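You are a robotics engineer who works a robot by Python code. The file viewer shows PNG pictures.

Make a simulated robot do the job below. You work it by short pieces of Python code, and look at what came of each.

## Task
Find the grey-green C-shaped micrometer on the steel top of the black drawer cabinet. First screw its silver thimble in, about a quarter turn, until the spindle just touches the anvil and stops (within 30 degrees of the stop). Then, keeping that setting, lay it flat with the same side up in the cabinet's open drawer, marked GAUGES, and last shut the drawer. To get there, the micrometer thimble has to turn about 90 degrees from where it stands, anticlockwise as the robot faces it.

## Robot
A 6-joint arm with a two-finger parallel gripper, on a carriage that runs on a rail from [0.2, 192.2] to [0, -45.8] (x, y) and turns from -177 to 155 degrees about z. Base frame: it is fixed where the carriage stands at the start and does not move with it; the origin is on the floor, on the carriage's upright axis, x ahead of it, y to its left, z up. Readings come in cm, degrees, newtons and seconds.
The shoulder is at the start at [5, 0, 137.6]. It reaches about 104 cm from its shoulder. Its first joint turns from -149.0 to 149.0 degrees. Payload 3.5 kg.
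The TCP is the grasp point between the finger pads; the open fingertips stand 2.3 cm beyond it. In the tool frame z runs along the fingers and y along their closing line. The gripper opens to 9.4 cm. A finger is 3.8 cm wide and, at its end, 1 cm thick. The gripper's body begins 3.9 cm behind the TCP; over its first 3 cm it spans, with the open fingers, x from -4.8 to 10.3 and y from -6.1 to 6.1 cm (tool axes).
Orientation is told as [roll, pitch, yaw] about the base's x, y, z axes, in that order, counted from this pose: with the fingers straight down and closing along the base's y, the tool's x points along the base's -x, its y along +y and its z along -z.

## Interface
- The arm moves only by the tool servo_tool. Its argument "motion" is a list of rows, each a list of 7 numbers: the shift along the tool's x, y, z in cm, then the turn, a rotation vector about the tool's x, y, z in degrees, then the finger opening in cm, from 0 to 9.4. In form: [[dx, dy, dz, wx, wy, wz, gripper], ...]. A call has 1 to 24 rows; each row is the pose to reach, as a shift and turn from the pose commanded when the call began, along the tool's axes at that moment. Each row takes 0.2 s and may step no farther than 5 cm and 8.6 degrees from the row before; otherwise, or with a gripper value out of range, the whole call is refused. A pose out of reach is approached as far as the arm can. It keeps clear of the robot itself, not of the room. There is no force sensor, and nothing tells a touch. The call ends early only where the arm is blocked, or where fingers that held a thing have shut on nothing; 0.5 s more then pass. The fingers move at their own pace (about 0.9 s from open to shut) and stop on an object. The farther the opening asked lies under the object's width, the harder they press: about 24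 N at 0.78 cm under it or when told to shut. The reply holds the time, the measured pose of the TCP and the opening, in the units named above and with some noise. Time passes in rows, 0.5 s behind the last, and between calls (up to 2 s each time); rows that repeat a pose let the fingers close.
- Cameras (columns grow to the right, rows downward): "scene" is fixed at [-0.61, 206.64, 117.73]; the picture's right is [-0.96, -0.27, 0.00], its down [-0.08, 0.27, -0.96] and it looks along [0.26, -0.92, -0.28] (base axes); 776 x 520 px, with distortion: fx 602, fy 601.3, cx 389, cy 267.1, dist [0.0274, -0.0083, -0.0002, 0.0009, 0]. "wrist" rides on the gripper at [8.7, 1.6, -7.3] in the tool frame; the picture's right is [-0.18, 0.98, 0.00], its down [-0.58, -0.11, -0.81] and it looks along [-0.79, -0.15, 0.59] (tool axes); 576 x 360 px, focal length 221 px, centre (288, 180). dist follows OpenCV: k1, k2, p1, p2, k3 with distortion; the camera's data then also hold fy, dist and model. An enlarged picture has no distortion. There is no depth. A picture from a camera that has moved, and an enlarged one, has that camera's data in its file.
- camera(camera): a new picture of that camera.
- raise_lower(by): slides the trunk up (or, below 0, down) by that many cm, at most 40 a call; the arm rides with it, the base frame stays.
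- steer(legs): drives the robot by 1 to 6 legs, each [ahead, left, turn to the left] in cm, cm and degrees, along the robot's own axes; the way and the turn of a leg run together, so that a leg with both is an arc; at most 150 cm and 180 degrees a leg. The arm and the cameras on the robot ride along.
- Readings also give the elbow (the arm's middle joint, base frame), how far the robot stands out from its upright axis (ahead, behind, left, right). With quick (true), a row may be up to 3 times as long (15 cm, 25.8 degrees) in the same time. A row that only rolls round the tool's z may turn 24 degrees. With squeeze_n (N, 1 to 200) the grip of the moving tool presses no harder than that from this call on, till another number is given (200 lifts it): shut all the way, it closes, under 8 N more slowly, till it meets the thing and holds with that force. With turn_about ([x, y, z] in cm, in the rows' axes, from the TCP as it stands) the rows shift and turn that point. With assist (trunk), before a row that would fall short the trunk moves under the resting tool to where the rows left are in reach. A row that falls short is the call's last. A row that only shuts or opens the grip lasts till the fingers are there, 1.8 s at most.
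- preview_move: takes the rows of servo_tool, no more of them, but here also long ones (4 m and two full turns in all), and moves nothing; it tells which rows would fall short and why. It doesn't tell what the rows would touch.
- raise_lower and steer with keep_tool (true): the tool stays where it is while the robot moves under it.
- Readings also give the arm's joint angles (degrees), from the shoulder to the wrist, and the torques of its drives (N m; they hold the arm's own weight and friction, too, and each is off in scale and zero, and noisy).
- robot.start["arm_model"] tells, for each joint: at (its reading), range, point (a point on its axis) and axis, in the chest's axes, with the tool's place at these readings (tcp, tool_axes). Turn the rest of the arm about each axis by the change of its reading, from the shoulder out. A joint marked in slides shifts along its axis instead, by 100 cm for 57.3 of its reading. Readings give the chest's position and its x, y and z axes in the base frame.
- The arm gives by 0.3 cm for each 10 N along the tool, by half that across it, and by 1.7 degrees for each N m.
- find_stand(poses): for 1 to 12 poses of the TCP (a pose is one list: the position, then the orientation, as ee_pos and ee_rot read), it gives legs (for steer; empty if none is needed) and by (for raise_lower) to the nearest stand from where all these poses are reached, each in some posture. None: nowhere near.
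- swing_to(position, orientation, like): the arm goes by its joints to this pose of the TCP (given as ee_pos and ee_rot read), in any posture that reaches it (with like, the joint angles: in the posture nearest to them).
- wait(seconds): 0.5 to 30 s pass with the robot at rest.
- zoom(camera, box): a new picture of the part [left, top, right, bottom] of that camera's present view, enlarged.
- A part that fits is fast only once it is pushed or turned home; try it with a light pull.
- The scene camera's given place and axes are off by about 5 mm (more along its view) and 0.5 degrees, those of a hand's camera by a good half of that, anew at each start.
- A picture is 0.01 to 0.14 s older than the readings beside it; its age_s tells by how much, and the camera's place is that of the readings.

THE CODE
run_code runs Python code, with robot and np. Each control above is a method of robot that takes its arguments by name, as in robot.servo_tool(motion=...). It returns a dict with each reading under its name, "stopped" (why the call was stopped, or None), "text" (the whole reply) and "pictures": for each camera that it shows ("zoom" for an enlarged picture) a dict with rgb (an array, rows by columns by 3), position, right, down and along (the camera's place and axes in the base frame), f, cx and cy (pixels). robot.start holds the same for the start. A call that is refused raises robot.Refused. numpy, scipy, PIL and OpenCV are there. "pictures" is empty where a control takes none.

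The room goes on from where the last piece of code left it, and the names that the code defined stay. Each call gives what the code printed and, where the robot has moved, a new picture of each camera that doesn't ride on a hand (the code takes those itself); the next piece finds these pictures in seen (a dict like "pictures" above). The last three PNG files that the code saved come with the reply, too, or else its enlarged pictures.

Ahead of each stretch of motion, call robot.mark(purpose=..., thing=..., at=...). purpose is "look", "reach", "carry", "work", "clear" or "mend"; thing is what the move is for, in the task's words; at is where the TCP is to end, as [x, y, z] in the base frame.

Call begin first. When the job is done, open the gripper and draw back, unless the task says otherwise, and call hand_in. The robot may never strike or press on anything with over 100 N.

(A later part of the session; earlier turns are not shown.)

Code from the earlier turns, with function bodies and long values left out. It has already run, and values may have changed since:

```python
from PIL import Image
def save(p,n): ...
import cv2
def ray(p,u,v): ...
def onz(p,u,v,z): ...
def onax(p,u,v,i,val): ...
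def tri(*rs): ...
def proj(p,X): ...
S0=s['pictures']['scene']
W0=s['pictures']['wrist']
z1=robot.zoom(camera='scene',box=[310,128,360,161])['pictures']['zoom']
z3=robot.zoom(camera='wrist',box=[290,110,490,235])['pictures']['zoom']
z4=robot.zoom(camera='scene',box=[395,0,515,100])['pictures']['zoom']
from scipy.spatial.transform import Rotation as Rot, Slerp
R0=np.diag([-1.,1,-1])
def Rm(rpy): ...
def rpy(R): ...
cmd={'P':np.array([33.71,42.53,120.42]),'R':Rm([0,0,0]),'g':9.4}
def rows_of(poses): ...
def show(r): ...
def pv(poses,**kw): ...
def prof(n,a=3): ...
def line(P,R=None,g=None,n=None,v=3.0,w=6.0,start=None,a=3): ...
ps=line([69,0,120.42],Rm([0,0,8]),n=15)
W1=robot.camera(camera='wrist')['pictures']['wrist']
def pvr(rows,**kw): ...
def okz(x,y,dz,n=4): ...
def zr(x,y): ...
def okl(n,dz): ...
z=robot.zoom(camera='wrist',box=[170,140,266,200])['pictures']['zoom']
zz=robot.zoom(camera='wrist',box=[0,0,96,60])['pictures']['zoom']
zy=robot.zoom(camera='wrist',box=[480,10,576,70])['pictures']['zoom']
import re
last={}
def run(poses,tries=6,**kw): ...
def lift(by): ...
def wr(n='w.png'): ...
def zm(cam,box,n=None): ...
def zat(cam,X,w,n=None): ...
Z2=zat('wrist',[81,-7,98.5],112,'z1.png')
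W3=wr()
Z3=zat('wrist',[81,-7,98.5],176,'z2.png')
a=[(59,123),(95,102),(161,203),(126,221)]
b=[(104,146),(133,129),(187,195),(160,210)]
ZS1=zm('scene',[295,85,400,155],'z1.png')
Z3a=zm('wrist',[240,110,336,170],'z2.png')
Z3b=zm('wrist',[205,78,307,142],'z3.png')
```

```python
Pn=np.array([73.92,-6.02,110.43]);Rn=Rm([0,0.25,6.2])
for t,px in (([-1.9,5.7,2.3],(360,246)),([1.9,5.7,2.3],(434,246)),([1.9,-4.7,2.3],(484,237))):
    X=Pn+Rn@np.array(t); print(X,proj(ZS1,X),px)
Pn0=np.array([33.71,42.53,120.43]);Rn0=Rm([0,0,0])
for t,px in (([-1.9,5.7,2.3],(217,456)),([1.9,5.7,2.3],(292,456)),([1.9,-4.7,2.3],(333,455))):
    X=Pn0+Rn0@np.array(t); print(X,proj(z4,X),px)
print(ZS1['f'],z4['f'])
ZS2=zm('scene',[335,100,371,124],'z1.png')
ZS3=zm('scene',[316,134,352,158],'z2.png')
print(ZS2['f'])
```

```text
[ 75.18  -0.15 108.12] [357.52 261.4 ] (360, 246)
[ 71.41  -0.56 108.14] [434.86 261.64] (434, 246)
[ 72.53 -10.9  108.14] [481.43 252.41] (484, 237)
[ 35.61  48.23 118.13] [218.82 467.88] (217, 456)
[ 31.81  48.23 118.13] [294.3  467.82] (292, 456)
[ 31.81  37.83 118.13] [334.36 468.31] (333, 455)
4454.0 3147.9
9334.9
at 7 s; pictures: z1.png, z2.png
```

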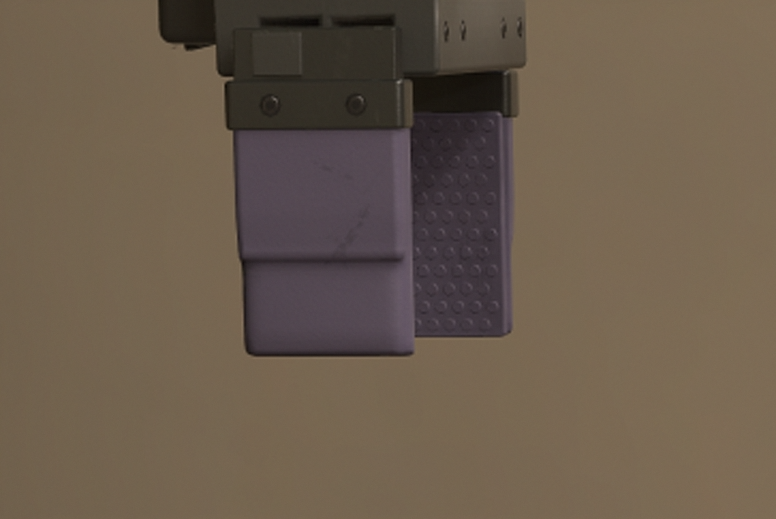

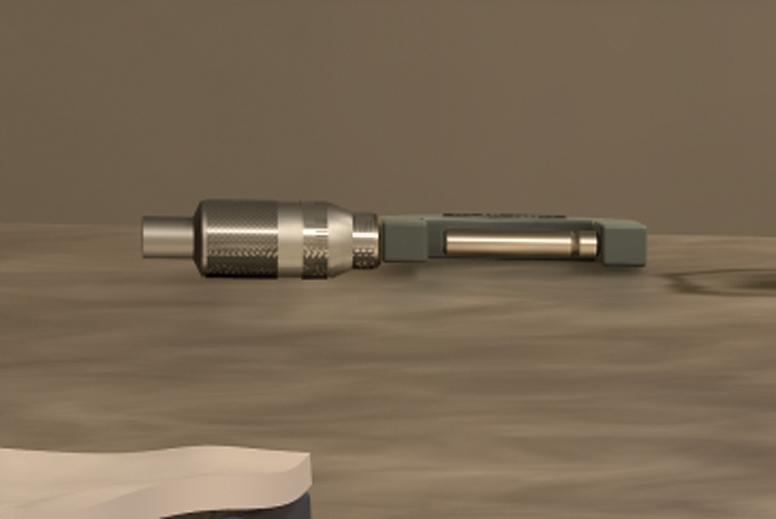

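```python
# scene correction as a small rotation fitted on the fingertips
from scipy.optimize import least_squares
obs=[(ZS1,Pn+Rn@np.array(t),px) for t,px in (([-1.9,5.7,2.3],(360,246)),([1.9,5.7,2.3],(434,246)),([1.9,-4.7,2.3],(484,237)))]
obs+=[(z4,Pn0+Rn0@np.array(t),px) for t,px in (([-1.9,5.7,2.3],(217,456)),([1.9,5.7,2.3],(292,456)),([1.9,-4.7,2.3],(333,455)))]
def corr(p,c):
    q=dict(p);Rr=Rot.from_rotvec(c[:3],degrees=True).as_matrix()
    for k in('right','down','along'): q[k]=Rr@p[k]
    q['position']=p['position']+c[3:]; return q
def fit_scene():
    f=lambda c:np.concatenate([np.concatenate([(proj(corr(p,c),X)-px)/p['f']*np.linalg.norm(X-p['position'])/0.08 for p,X,px in obs]),c[:3]/0.4,c[3:]/0.6])
    o=least_squares(f,np.zeros(6)); print(o.x,o.fun); return o.x
cS=fit_scene()
SC=lambda p:corr(p,cS)
def plane(p,pts):
    D=np.array([ray(p,*q)[1] for q in pts]); return np.linalg.svd(D)[2][-1]
n1=plane(Z3a,[(245,214),(263,239),(280,259),(306,291)]);n2=plane(Z3a,[(312,141),(331,172),(345,195),(377,242)])
if n1@n2<0:n2=-n2
print(np.cross(n1,n2)/np.linalg.norm(np.cross(n1,n2)), 0.95/np.sin(np.arccos(n1@n2)/2))
E,_=tri(ray(SC(ZS3),143,237),ray(Z3a,368,303));print('end',E,_)
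G,_=tri(ray(SC(ZS3),574,243),ray(Z3b,297,114));print('gap',G,_)
T,_=tri(ray(SC(ZS3),327,240),ray(Z3a,277,166));print('thimble front',T,_)
u=(E-G);print(np.degrees(np.arctan2(u[1],u[0])),u)
nb=n1+n2;nb/=np.linalg.norm(nb);print([(X-Z3a['position'])@nb for X in (E,G,T)])
d=(T-SC(ZS3)['position'])@SC(ZS3)['along'];print('cm/px',d/ZS3['f'],proj(SC(ZS3),T+[0,0,0.9]),proj(SC(ZS3),T-[0,0,0.9]))
for t in ([1.9,4.7,2.3],[-1.9,4.7,2.3],[1.9,-4.7,2.3],[-1.9,-4.7,2.3],[1.9,5.7,2.3],[1.9,-5.7,2.3]): print(t,proj(W3,np.array(last['ee_pos'])+Rm(last['ee_rot'])@np.array(t)))
F1=zm('wrist',[150,112,262,182],'z1.png');F2=zm('wrist',[330,80,442,150],'z2.png')
```

```text
[ 0.22 -0.09  0.12 -0.47  0.06 -0.02] [-0.78  0.05  1.25  0.08 -0.67 -0.13 -0.01 -0.2   0.27 -0.37  0.02  0.57
  0.56 -0.23  0.3  -0.78  0.09 -0.04]
[ 0.93  0.29 -0.23] 16.454327780170658
end [87.23 -5.04 98.25] [0.09, 0.09]
gap [77.76 -9.12 98.01] [0.04, 0.04]
thimble front [83.15 -6.71 98.13] [0.09, 0.09]
23.29236591404381 [9.47 4.08 0.23]
[np.float64(-0.016590791494129755), np.float64(0.08030791838613732), np.float64(0.10364825338774868)]
cm/px 0.024062825634120044 [327.87 204.32] [330.13 280.37]
[1.9, 4.7, 2.3] [374.44  95.99]
[-1.9, 4.7, 2.3] [366.69 150.76]
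[1.9, -4.7, 2.3] [192.84 125.1 ]
[-1.9, -4.7, 2.3] [222.44 168.9 ]
[1.9, 5.7, 2.3] [396.62  92.44]
[1.9, -5.7, 2.3] [175.99 127.8 ]
at 7 s; pictures: z1.png, z2.png
```

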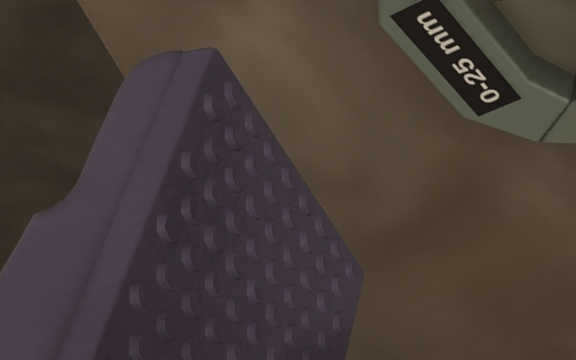

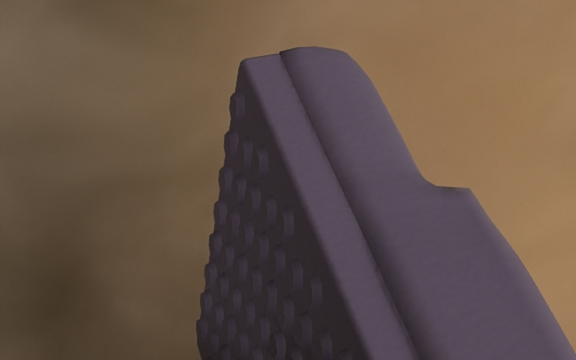

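```python
ang=23.3
U=np.array([np.cos(np.radians(ang)),np.sin(np.radians(ang)),0]);V=np.array([-U[1],U[0],0])
C=E-2.4*U+[0.15,0,0]
tgt=C-0.9*V; tgt[2]=cmd['P'][2]; print(tgt)
ps=line(tgt,Rm([0,0,ang-90]),g=0.0,n=11,a=2)
print(pv(ps))
robot.mark(purpose='reach',thing='micrometer thimble',at=[float(tgt[0]),float(tgt[1]),101.3])
run(ps)
W4=wr(None);Z4=zat('wrist',C-3*U,160)
lift(-8.2)
W5=wr();Z5=zat('wrist',C-1*U,128,'z1.png');ZS4=zm('scene',[308,129,353,159],'z2.png')
```

```text
[ 85.53  -6.82 110.42]
every row is in reach
{'t': 9.6, 'ee_pos': [85.46, -6.67, 110.44], 'ee_rot': [0.2, -0.1, -66.6], 'width': 0.0, 'joint angles': [4.8, 0.0, 11.7, 11.7, 0.0, -89.8, 61.9], 'joint torques': [-0.32, 0.01, -0.46, -0.38, 0.01, 0.04, -0.04], 'stopped': None}
 cmd [ 85.53  -6.82 110.42] [  0.    0.  -66.7]
{'t': 10.8, 'ee_pos': [85.4, -6.67, 102.1], 'ee_rot': [0.2, -0.1, -66.5], 'width': 0.0, 'joint angles': [4.8, 0.0, 11.6, 11.6, 0.0, -89.8, 61.8], 'joint torques': [-0.01, 0.0, -0.41, 0.06, 0.01, -0.01, -0.01], 'stopped': None}
 chest [0.06, -0.08, 119.23] cmd [ 85.53  -6.82 102.22]
at 11 s; pictures: scene, w.png, z1.png, z2.png
```

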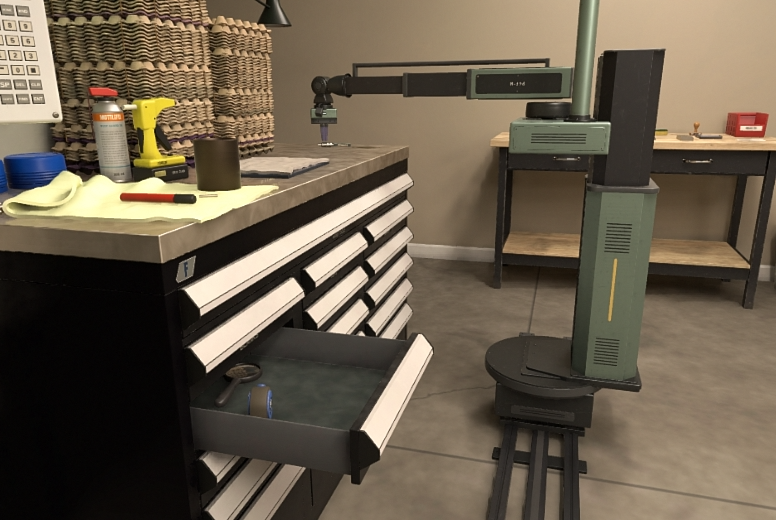

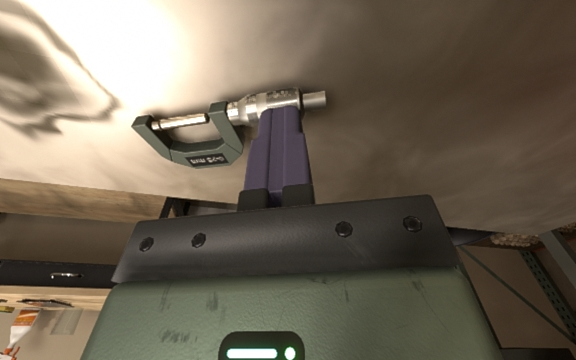

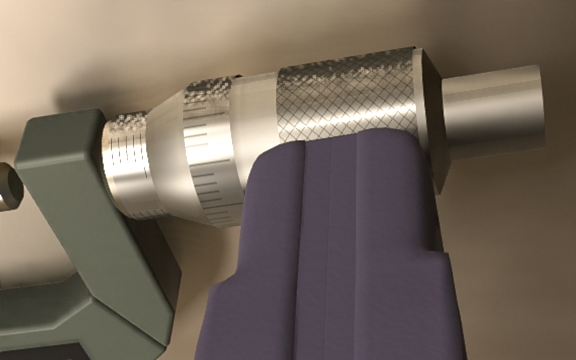

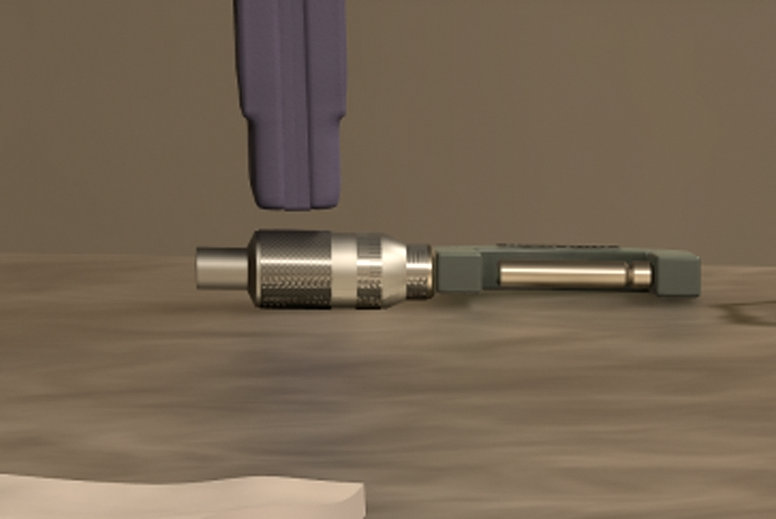

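```python
Pm=np.array(last['ee_pos']);Rmm=Rm(last['ee_rot'])
print('cam in tool',Rmm.T@(W5['position']-Pm), Rmm.T@W5['along'])
def totool(p):
    q=dict(p); Rc=np.array([p['right'],p['down'],p['along']]).T
    q['position']=CAMP.copy(); q['right'],q['down'],q['along']=CAMR.T; return q
CAMR=R0.T@np.array([W0['right'],W0['down'],W0['along']]).T
CAMP=np.array([8.7,1.63,-7.25])
ob=[(F1,[1.88,-4.8,2.28],(217,49)),(F1,[-1.88,-4.8,2.28],(364,272)),(F2,[1.88,4.8,2.28],(241,61)),(Z5,[1.88,0,2.28],(331,137))]
def f(c):
    global CAMP
    CAMP=c; return np.concatenate([(proj(totool(p),X)-px)/3 for p,X,px in ob]+[(c-[8.7,1.63,-7.25])/0.3])
o=least_squares(f,CAMP.copy());CAMP=o.x;print(CAMP,o.fun)
q=totool(Z5)
# outline of the graduated band and the end pin
for a,b,rr in (((228,76),(228,227),0.94),((425,49),(440,196),0.94),((495,70),(497,153),0.52)):
    d1=ray(q,*a)[1];d2=ray(q,*b)[1]
    a1=np.arctan2(d1[2],-d1[0]);a2=np.arctan2(d2[2],-d2[0]);am=(a1+a2)/2;D=rr/np.sin((a1-a2)/2)
    print('by size x,z',CAMP[0]-D*np.cos(am),CAMP[2]+D*np.sin(am),' at z=3.82: x',CAMP[0]-(3.82-CAMP[2])/np.tan(am))
G0=zm('wrist',[135,100,199,140],'z1.png');T0=zm('wrist',[220,88,284,128],'z2.png');A0=zm('wrist',[120,60,344,200],'z3.png')
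```

```text
cam in tool [ 8.86  1.74 -7.15] [-0.79 -0.15  0.59]
[ 8.58  1.75 -7.37] [-0.44 -0.24  0.9   0.81 -0.33 -0.52  0.16  0.25 -0.39  0.4  -0.41]
by size x,z 0.8278255623194051 3.8217023728029815  at z=3.82: x 0.8290048296255232
by size x,z 0.47854607480842226 4.240257407031974  at z=3.82: x 0.7718142258875895
by size x,z 0.49179779829063364 4.262656071907122  at z=3.82: x 0.7995975255519969
at 11 s; pictures: z1.png, z2.png, z3.png
```

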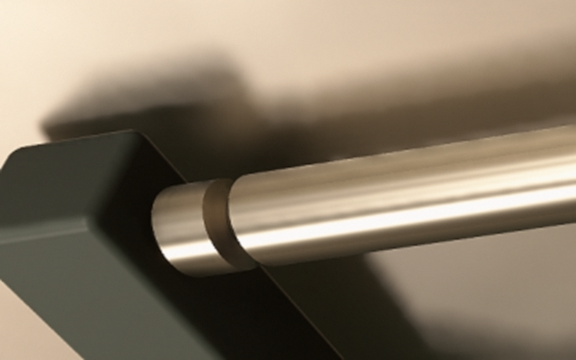

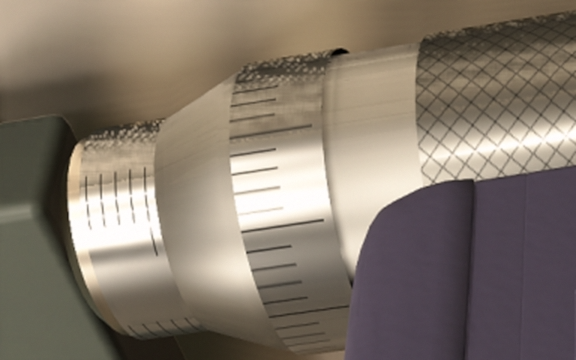

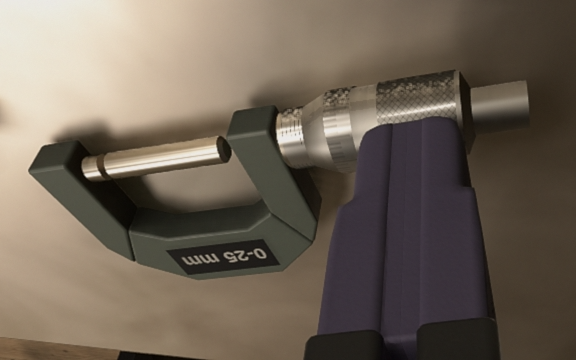

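```python
robot.mark(purpose='reach',thing='micrometer thimble',at=[85.5,-6.8,101.4])
lift(-0.8)
A1=zm('wrist',[120,60,344,200],'z1.png');T1=zm('wrist',[220,88,284,128],'z2.png');ZS5=zm('scene',[308,129,353,159],'z3.png')
```

```text
{'t': 11.5, 'ee_pos': [85.33, -6.72, 101.53], 'ee_rot': [0.2, -0.1, -66.5], 'width': 0.0, 'joint angles': [4.8, 0.0, 11.6, 11.6, 0.0, -89.8, 61.8], 'joint torques': [0.21, 0.04, -0.94, -0.86, 0.0, -0.1, -0.01], 'stopped': None}
 chest [0.02, 0.04, 118.72] cmd [ 85.53  -6.82 101.42]
at 12 s; pictures: scene, z1.png, z2.png, z3.png
```

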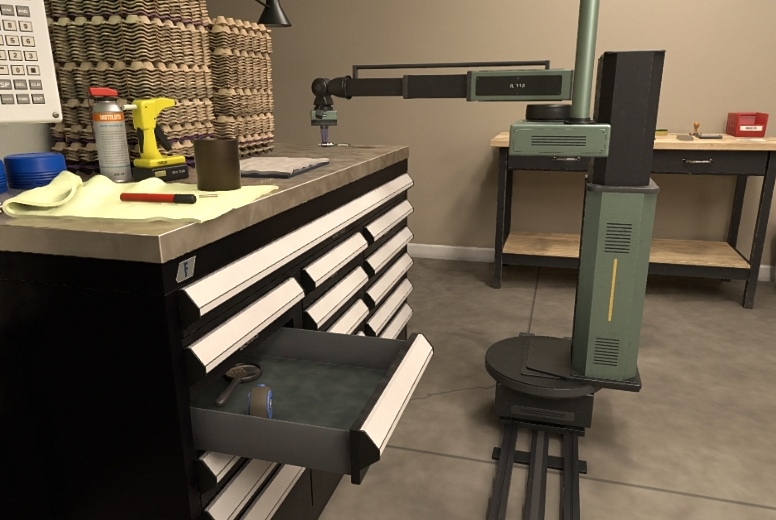

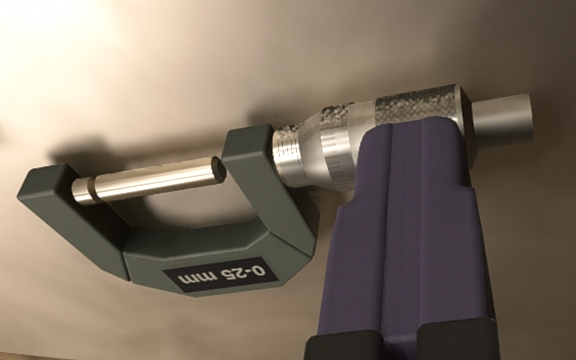

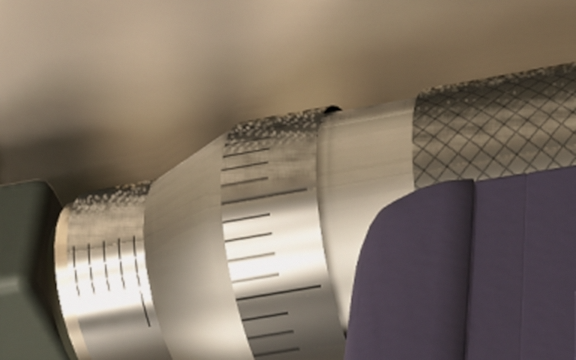

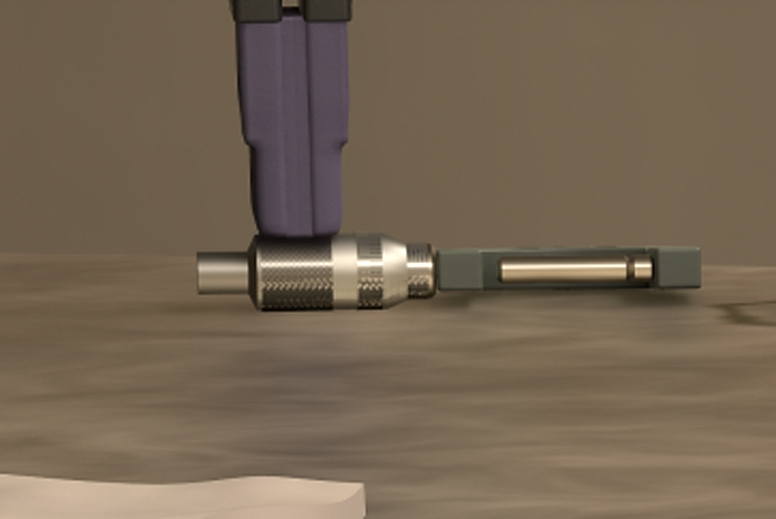

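```python
G1=zm('wrist',[130,108,194,148])
Proll0=cmd['P'].copy()
robot.mark(purpose='work',thing='micrometer thimble',at=[float(x) for x in Proll0+3.0*V])
run(line(Proll0+1.5*V,n=6,a=2))
A2=zm('wrist',[120,60,344,200],'z1.png');T2=zm('wrist',[220,100,284,140],'z2.png');ZS6=zm('scene',[308,129,353,159],'z3.png')
```

```text
{'t': 13.2, 'ee_pos': [84.83, -5.33, 101.37], 'ee_rot': [0.2, -0.1, -66.5], 'width': 0.0, 'joint angles': [3.8, 0.0, 11.5, 11.5, 0.0, -89.8, 62.7], 'joint torques': [-0.46, 0.01, -0.16, -0.08, 0.08, 0.02, 0.0], 'stopped': None}
 cmd [ 84.93  -5.44 101.42] [  0.    0.  -66.7]
at 13 s; pictures: scene, z1.png, z2.png, z3.png
```

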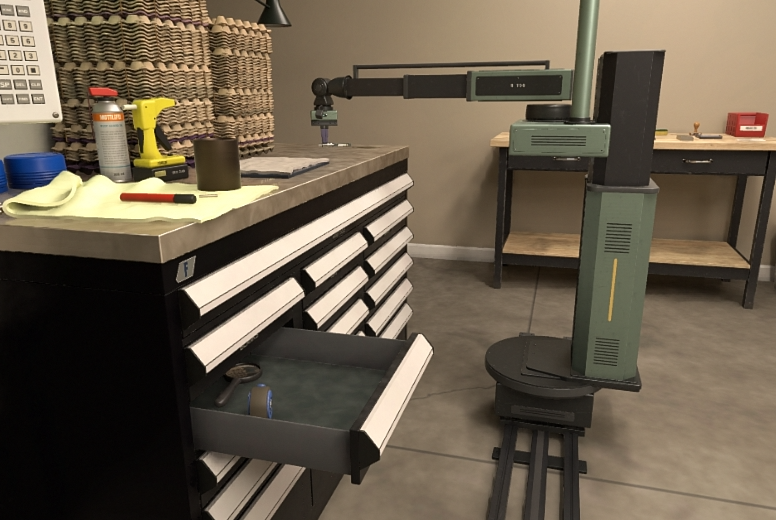

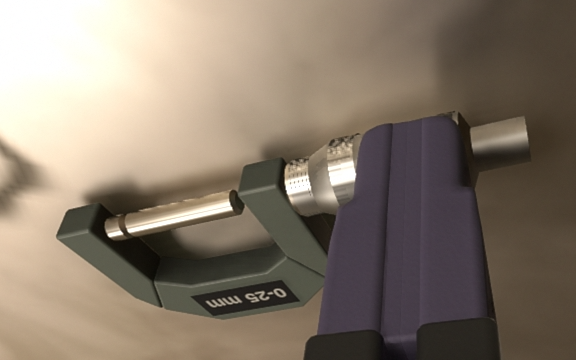

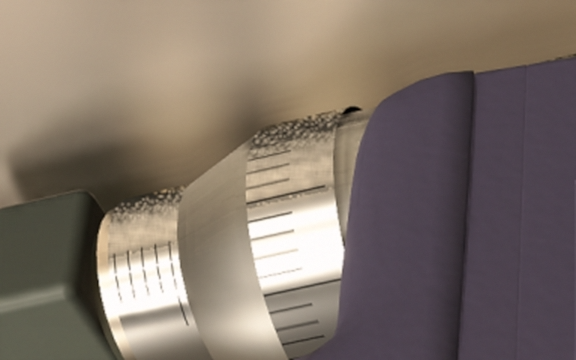

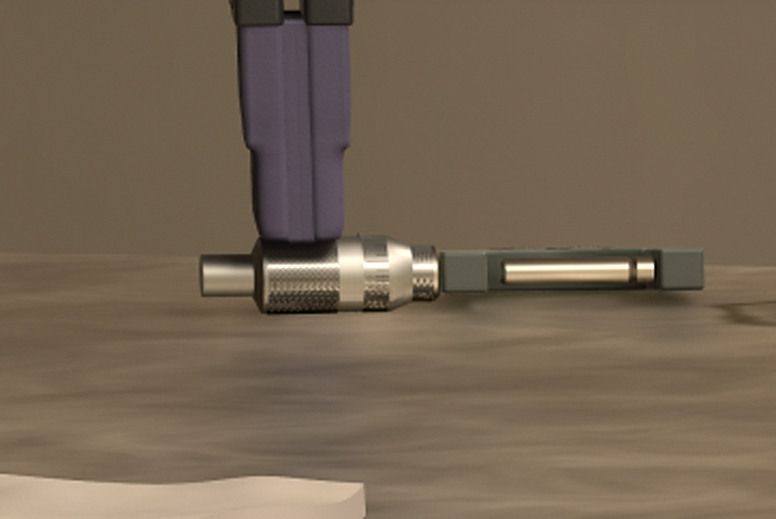

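```python
def axis_x(p,px,z0,rr):
    q=totool(p);o,d=ray(q,*px);a=np.arctan2(d[2],-d[0])
    # ray is tangent on the camera-near side
    return o[0]-(z0-o[2])/np.tan(a)-rr/np.sin(a)
def mark_ang(p,px,x0,z0,rr):
    o,d=ray(totool(p),*px);oc=np.array([o[0]-x0,o[2]-z0]);dd=d[[0,2]]
    A=dd@dd;B=2*oc@dd;Cc=oc@oc-rr*rr;t=(-B-np.sqrt(B*B-4*A*Cc))/2/A;h=oc+t*dd
    return round(float(np.degrees(np.arctan2(h[0],-h[1]))),1),round(float(o[1]+t*d[1]),2)
for nm,p,sil,z0,marks,sl in (('T0',T0,(290,56),3.75,[(272,132),(282,227)],(156,255)),('T1',T1,(280,115),3.2,[(265,196),(278,292)],(149,326)),('T2',T2,(300,118),3.2,[(288,193),(303,287)],(187,325))):
    x0=axis_x(p,sil,z0,0.92);print(nm,round(x0,2),[mark_ang(p,m,x0,z0,0.92) for m in marks],mark_ang(p,sl,x0,z0,0.66))
G2=zm('wrist',[140,123,204,163])
im=np.vstack([np.hstack([G0['rgb'],G1['rgb']]),np.hstack([G2['rgb'],T2['rgb']])]);Image.fromarray(im).save('z1.png')
```

```text
T0 0.9 [(64.4, -1.67), (28.3, -1.69)] (21.5, -2.62)
T1 0.84 [(64.0, -1.67), (28.0, -1.68)] (17.0, -2.62)
T2 0.01 [(66.8, -1.8), (29.0, -1.78)] (12.2, -2.7)
at 13 s; pictures: z1.png
```

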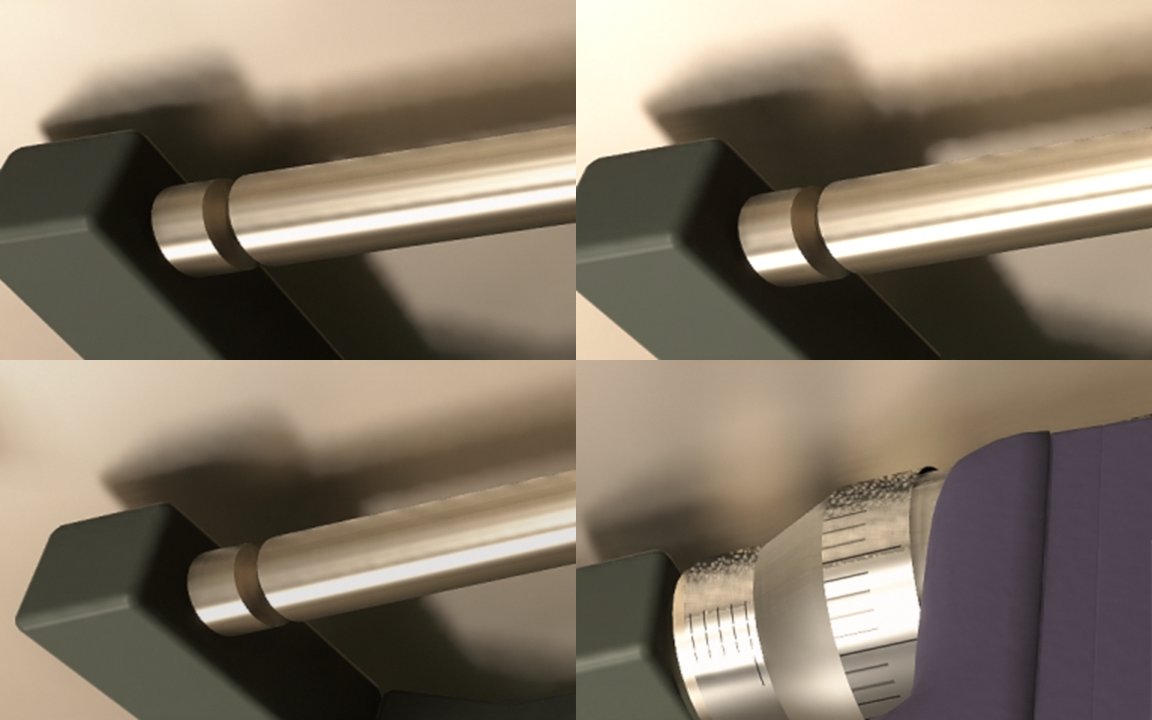

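```python
robot.mark(purpose='work',thing='micrometer thimble',at=[float(x) for x in Proll0+3.3*V])
run(line(Proll0+3.3*V,n=7,a=2))
A3=zm('wrist',[120,60,344,200],'z1.png');T3=zm('wrist',[220,112,284,152],'z2.png');ZS7=zm('scene',[308,129,353,159],'z3.png')
```

```text
{'t': 15.0, 'ee_pos': [84.25, -3.78, 101.54], 'ee_rot': [0.2, -0.1, -66.5], 'width': 0.0, 'joint angles': [2.7, 0.0, 11.2, 11.2, 0.0, -89.7, 63.8], 'joint torques': [-0.38, 0.03, -0.06, -0.45, -0.01, -0.09, 0.03], 'stopped': None}
 cmd [ 84.22  -3.79 101.42] [  0.    0.  -66.7]
at 15 s; pictures: scene, z1.png, z2.png, z3.png
```

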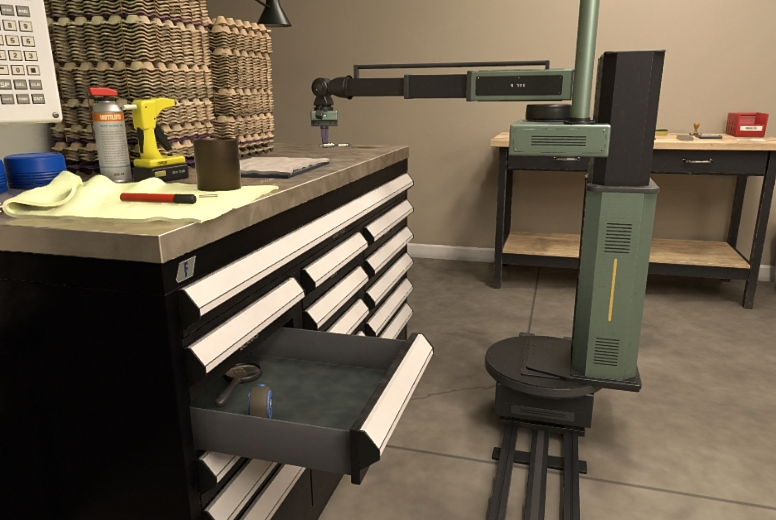

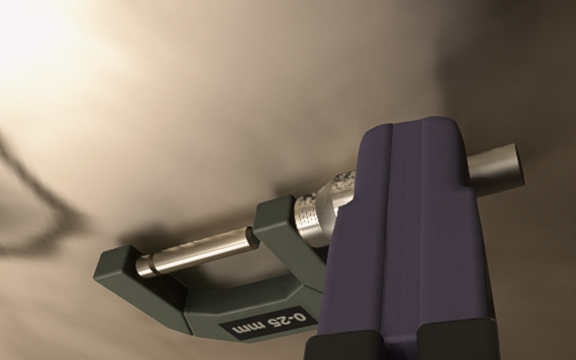

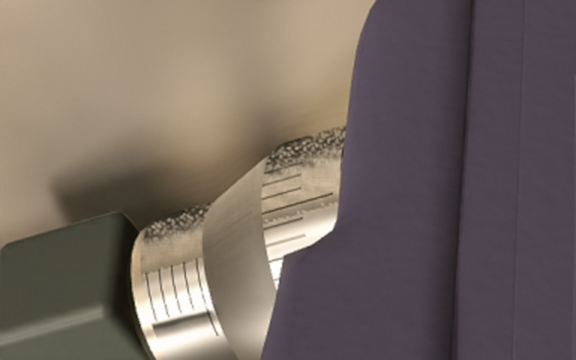

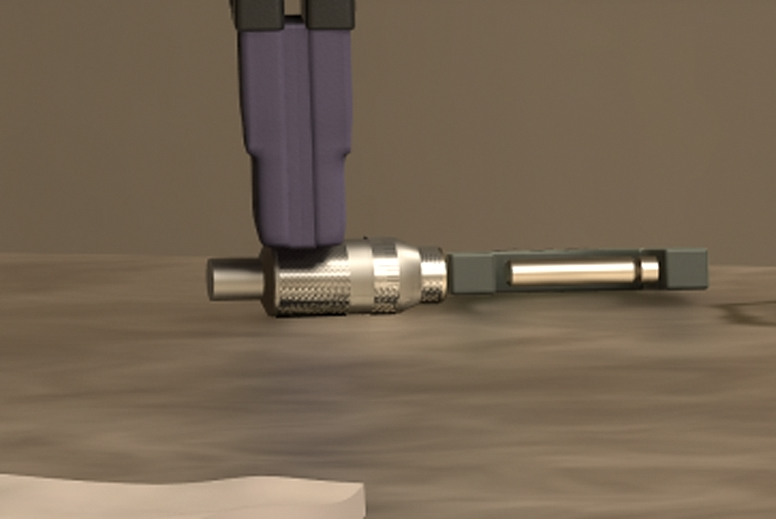

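```python
def axis_of(p,gap,pin,z0):
    q=totool(p);a=onz(q,*gap,z0);b=onz(q,*pin,z0);u=(b-a)/np.linalg.norm(b-a);return a,u
def mark2(p,px,ax,rr):
    a,u=ax;o,d=ray(totool(p),*px);ez=np.array([0,0,-1.]);ex=np.cross(u,-ez)
    oc=np.array([(o-a)@ex,(o-a)@ez]);dd=np.array([d@ex,d@ez])
    A=dd@dd;B=2*oc@dd;Cc=oc@oc-rr*rr;t=(-B-np.sqrt(max(0,B*B-4*A*Cc)))/2/A;h=oc+t*dd
    return round(float(np.degrees(np.arctan2(h[0],h[1]))),1),round(float((o+t*d-a)@u),2),round(float(np.linalg.norm(h)),2)
for nm,A_,gap,pin,p,sil,marks,sl in (('1',A1,(104,186),(505,120),T1,(280,115),[(306,189),(320,286)],(149,326)),('2',A2,(133,224),(503,143.5),T2,(300,118),[(324,186),(338,280)],(187,325)),('3',A3,(163,260),(497,169),T3,(305,136),[(332,193)],(217,334))):
    ax=axis_of(A_,gap,pin,3.2);a,u=ax
    print(nm,a,'yaw',np.degrees(np.arctan2(u[0],u[1])).round(1),'x at y=0',(a-u*a[1]/u[1])[0].round(2),'sil',mark2(p,sil,ax,0.1),[mark2(p,m,ax,0.92) for m in marks],mark2(p,sl,ax,0.66))
G3=zm('wrist',[152,137,216,177],'z1.png');wr()
```

```text
1 [ 0.83 -7.8   3.2 ] yaw 0.4 x at y=0 0.89 sil (122.1, 6.13, 0.89) [(62.0, 6.41, 0.92), (26.0, 6.4, 0.92)] (15.1, 5.19, 0.66)
2 [-0.48 -7.89  3.2 ] yaw 4.5 x at y=0 0.15 sil (124.1, 6.14, 0.92) [(66.4, 6.42, 0.92), (28.9, 6.4, 0.92)] (17.8, 5.22, 0.66)
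3 [-1.92 -7.92  3.2 ] yaw 9.0 x at y=0 -0.67 sil (126.2, 5.97, 0.9) [(68.4, 6.33, 0.92)] (15.4, 5.13, 0.66)
at 15 s; pictures: z1.png, w.png
```

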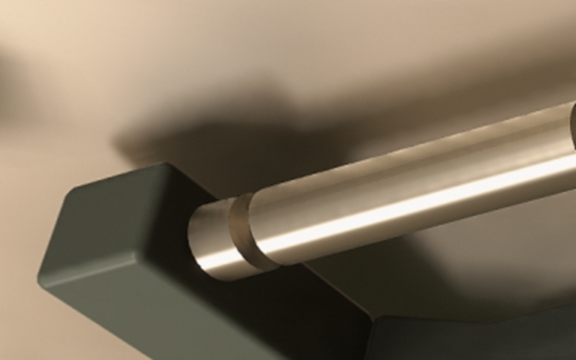

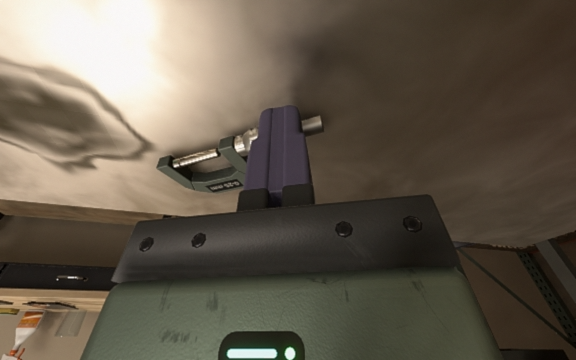

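```python
AX={1:axis_of(A1,(104,186),(505,120),3.2),2:axis_of(A2,(133,224),(503,143.5),3.2),3:axis_of(A3,(163,260),(497,169),3.2),0:axis_of(A0,(112,164),(502,105),3.75)}
def prof_r(s): return np.interp(s,[4.4,5.25,5.85,8.6],[0.66,0.66,0.91,0.91])
def unwrap(p,ax,s0=4.5,s1=7.6,a0=-30,a1=120):
    a,u=ax;ez=np.array([0,0,-1.]);ex=np.cross(u,-ez)
    ss=np.linspace(s0,s1,310);aa=np.radians(np.linspace(a1,a0,600));Sg,Ag=np.meshgrid(ss,aa)
    X=a+Sg[...,None]*u+prof_r(Sg)[...,None]*(np.sin(Ag)[...,None]*ex+np.cos(Ag)[...,None]*ez)
    px=proj(totool(p),X.reshape(-1,3)).reshape(*Sg.shape,2).astype(np.float32)
    return cv2.remap(p['rgb'],px[...,0],px[...,1],cv2.INTER_CUBIC)
us=[unwrap(p,AX[i]) for i,p in enumerate((T0,T1,T2,T3))]
Image.fromarray(np.hstack(us)).save('z1.png')
def hp(u_):
    g=cv2.cvtColor(u_,cv2.COLOR_RGB2GRAY).astype(np.float32)+5
    g=cv2.GaussianBlur(g,(0,0),sigmaX=5,sigmaY=0.8);h=g/cv2.GaussianBlur(g,(0,0),sigmaX=0.1,sigmaY=8)-1
    return np.clip(128+h*3000,0,255).astype(np.uint8)
Image.fromarray(np.hstack([hp(x) for x in us])).save('z2.png')
im=np.vstack([cv2.resize(p['rgb'][215:335,180:470],None,fx=3,fy=3,interpolation=cv2.INTER_CUBIC) for p in (ZS5,ZS6,ZS7)]);Image.fromarray(im).save('z3.png')
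```

```text
at 15 s; pictures: z1.png, z2.png, z3.png
```

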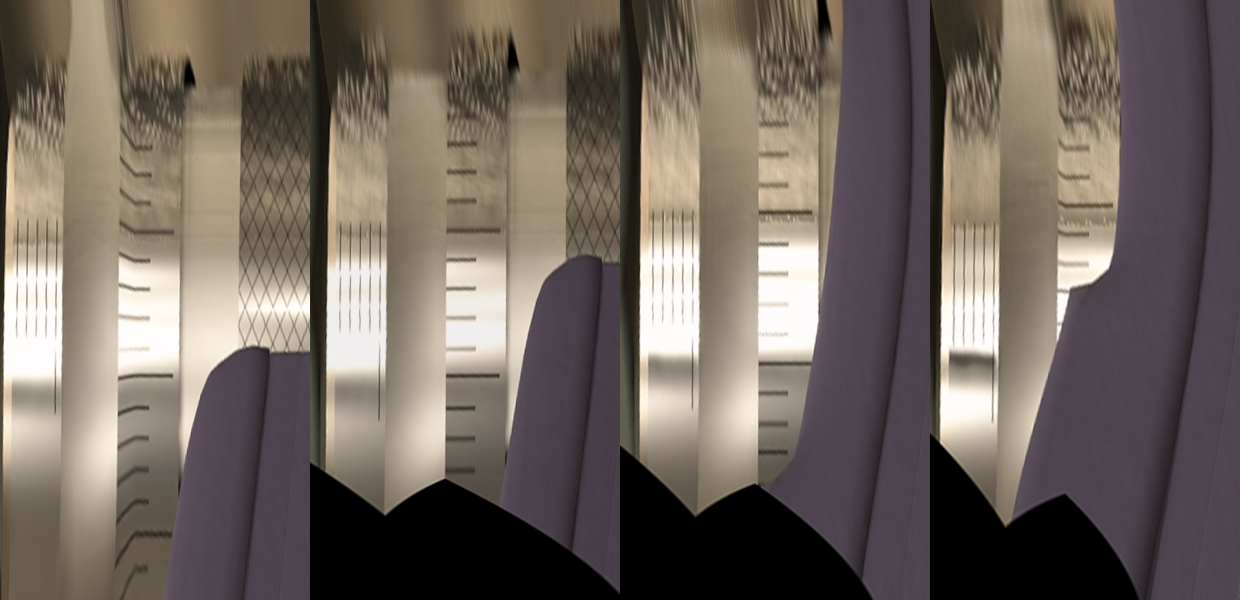

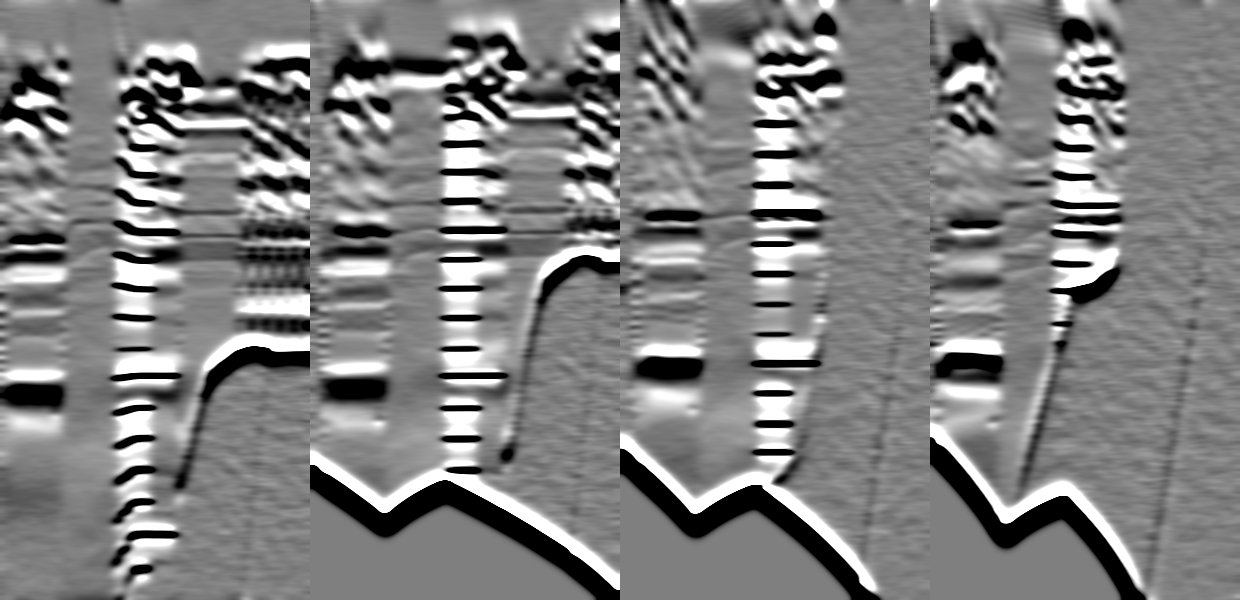

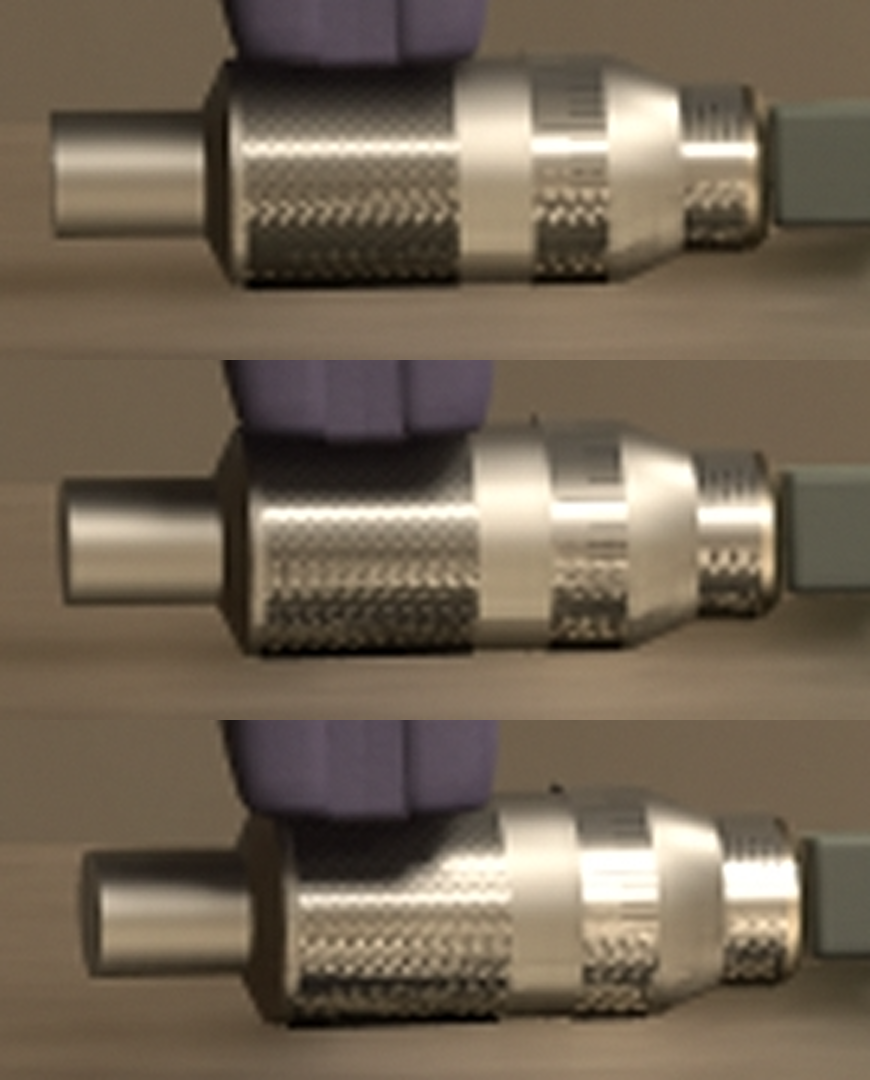

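```python
robot.mark(purpose='work',thing='micrometer thimble',at=[float(x) for x in Proll0+3.95*V])
run(line(Proll0+3.95*V,n=3,a=1))
A4=zm('wrist',[120,60,344,200],'z1.png');T4=zm('wrist',[220,117,284,157],'z2.png');ZS8=zm('scene',[308,129,353,159],'z3.png');G4=zm('wrist',[156,142,220,182])
```

```text
{'t': 15.9, 'ee_pos': [83.94, -3.21, 101.47], 'ee_rot': [0.2, -0.1, -66.5], 'width': 0.0, 'joint angles': [2.3, 0.0, 11.1, 11.1, 0.0, -89.8, 64.2], 'joint torques': [-0.77, 0.03, -0.35, -0.15, 0.11, -0.02, 0.01], 'stopped': None}
 cmd [ 83.96  -3.19 101.42] [  0.    0.  -66.7]
at 16 s; pictures: scene, z1.png, z2.png, z3.png
```

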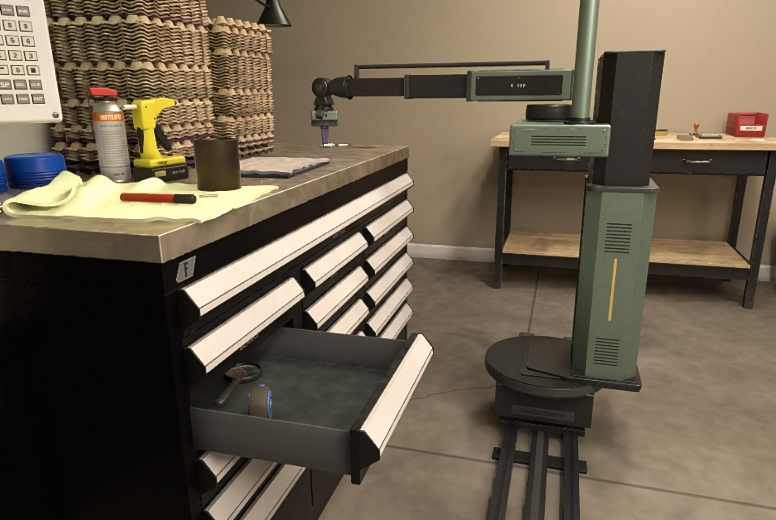

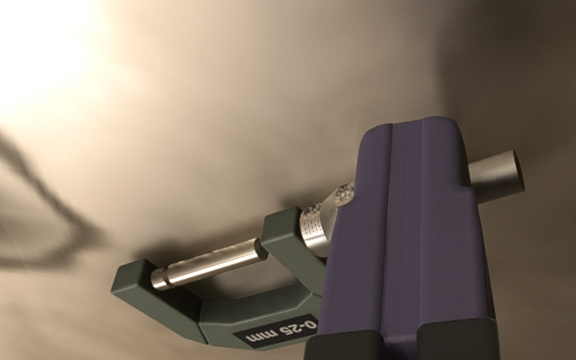

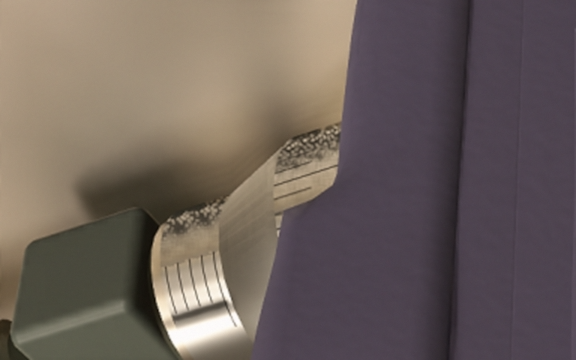

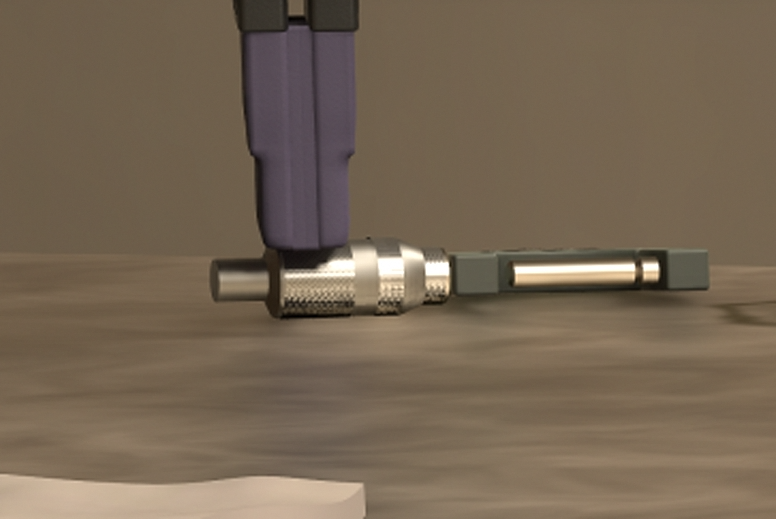

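```python
AX[4]=axis_of(A4,(177,273.5),(497,176),3.2);a,u=AX[4]
print(a,'yaw',np.degrees(np.arctan2(u[0],u[1])).round(1),'x at y=0',(a-u*a[1]/u[1])[0].round(2),'sil',mark2(T4,(315,131),AX[4],0.1),mark2(T4,(335,165),AX[4],0.92),mark2(T4,(236,326),AX[4],0.66))
us=[unwrap(p,AX[i+1]) for i,p in enumerate((T1,T2,T3,T4))]
Image.fromarray(np.hstack(us)).save('z1.png')
def unwrapG(p,ax):
    a,u=ax;ez=np.array([0,0,-1.]);ex=np.cross(u,-ez)
    ss=np.linspace(-1.0,0.5,300);aa=np.radians(np.linspace(110,-20,260));Sg,Ag=np.meshgrid(ss,aa)
    X=a+Sg[...,None]*u+0.325*(np.sin(Ag)[...,None]*ex+np.cos(Ag)[...,None]*ez)
    px=proj(totool(p),X.reshape(-1,3)).reshape(*Sg.shape,2).astype(np.float32)
    return cv2.remap(p['rgb'],px[...,0],px[...,1],cv2.INTER_CUBIC)
gs=[unwrapG(p,AX[i+1]) for i,p in enumerate((G1,G2,G3,G4))]
Image.fromarray(np.hstack(gs)).save('z2.png')
for g in gs:
    out=[]
    for row in range(140,185,4):
        y=g[row-1:row+2].astype(float).mean((0,2));d=np.gradient(cv2.GaussianBlur(y[None],(0,0),1.5)[0])
        i2=int(np.argmin(d));i1=int(np.argmax(d[:i2]));i3=i2+int(np.argmax(d[i2:]))
        c=lambda i:np.sum(np.arange(i-6,i+7)*d[i-6:i+7]**2)/np.sum(d[i-6:i+7]**2)
        out.append(((c(i2)-c(i1))*0.05,(c(i3)-c(i2))*0.05))
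    out=np.array(out);print('anvil, gap mm',np.median(out,0).round(3).tolist(),'ratio',np.median(out[:,1]/out[:,0]).round(4))
```

```text
[-2.54 -7.85  3.2 ] yaw 11.5 x at y=0 -0.95 sil (126.7, 5.94, 0.9) (80.9, 6.27, 0.92) (16.5, 5.11, 0.66)
anvil, gap mm [4.026, 2.044] ratio 0.5074
anvil, gap mm [4.03, 1.999] ratio 0.4964
anvil, gap mm [4.017, 1.97] ratio 0.4916
anvil, gap mm [4.005, 1.92] ratio 0.4798
at 16 s; pictures: z1.png, z2.png
```

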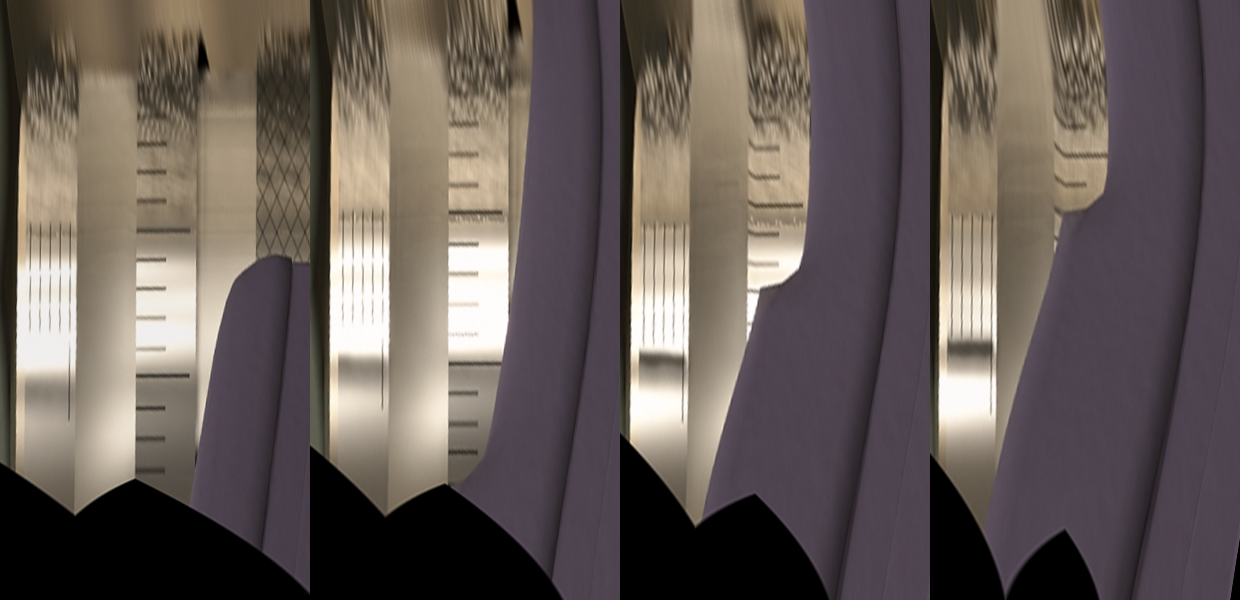

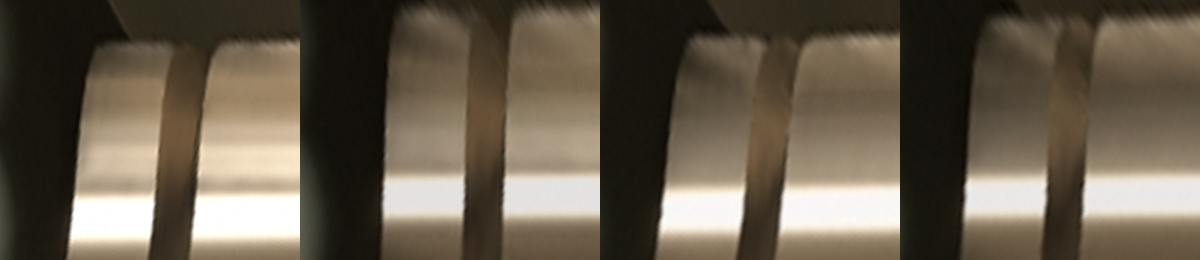

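```python
robot.mark(purpose='work',thing='micrometer thimble',at=[float(x) for x in Proll0+4.55*V])
run(line(Proll0+4.55*V,n=3,a=1))
A5=zm('wrist',[120,60,344,200],'z1.png');T5=zm('wrist',[220,120,284,160],'z2.png');ZS9=zm('scene',[308,129,353,159],'z3.png');G5=zm('wrist',[160,146,224,186])
```

```text
{'t': 16.8, 'ee_pos': [83.67, -2.44, 101.43], 'ee_rot': [0.2, -0.1, -66.6], 'width': 0.0, 'joint angles': [1.9, 0.0, 11.1, 11.1, 0.0, -89.8, 64.7], 'joint torques': [-0.64, 0.01, 0.43, -0.18, 0.1, -0.01, 0.0], 'stopped': None}
 cmd [ 83.73  -2.64 101.42] [  0.    0.  -66.7]
at 17 s; pictures: scene, z1.png, z2.png, z3.png
```

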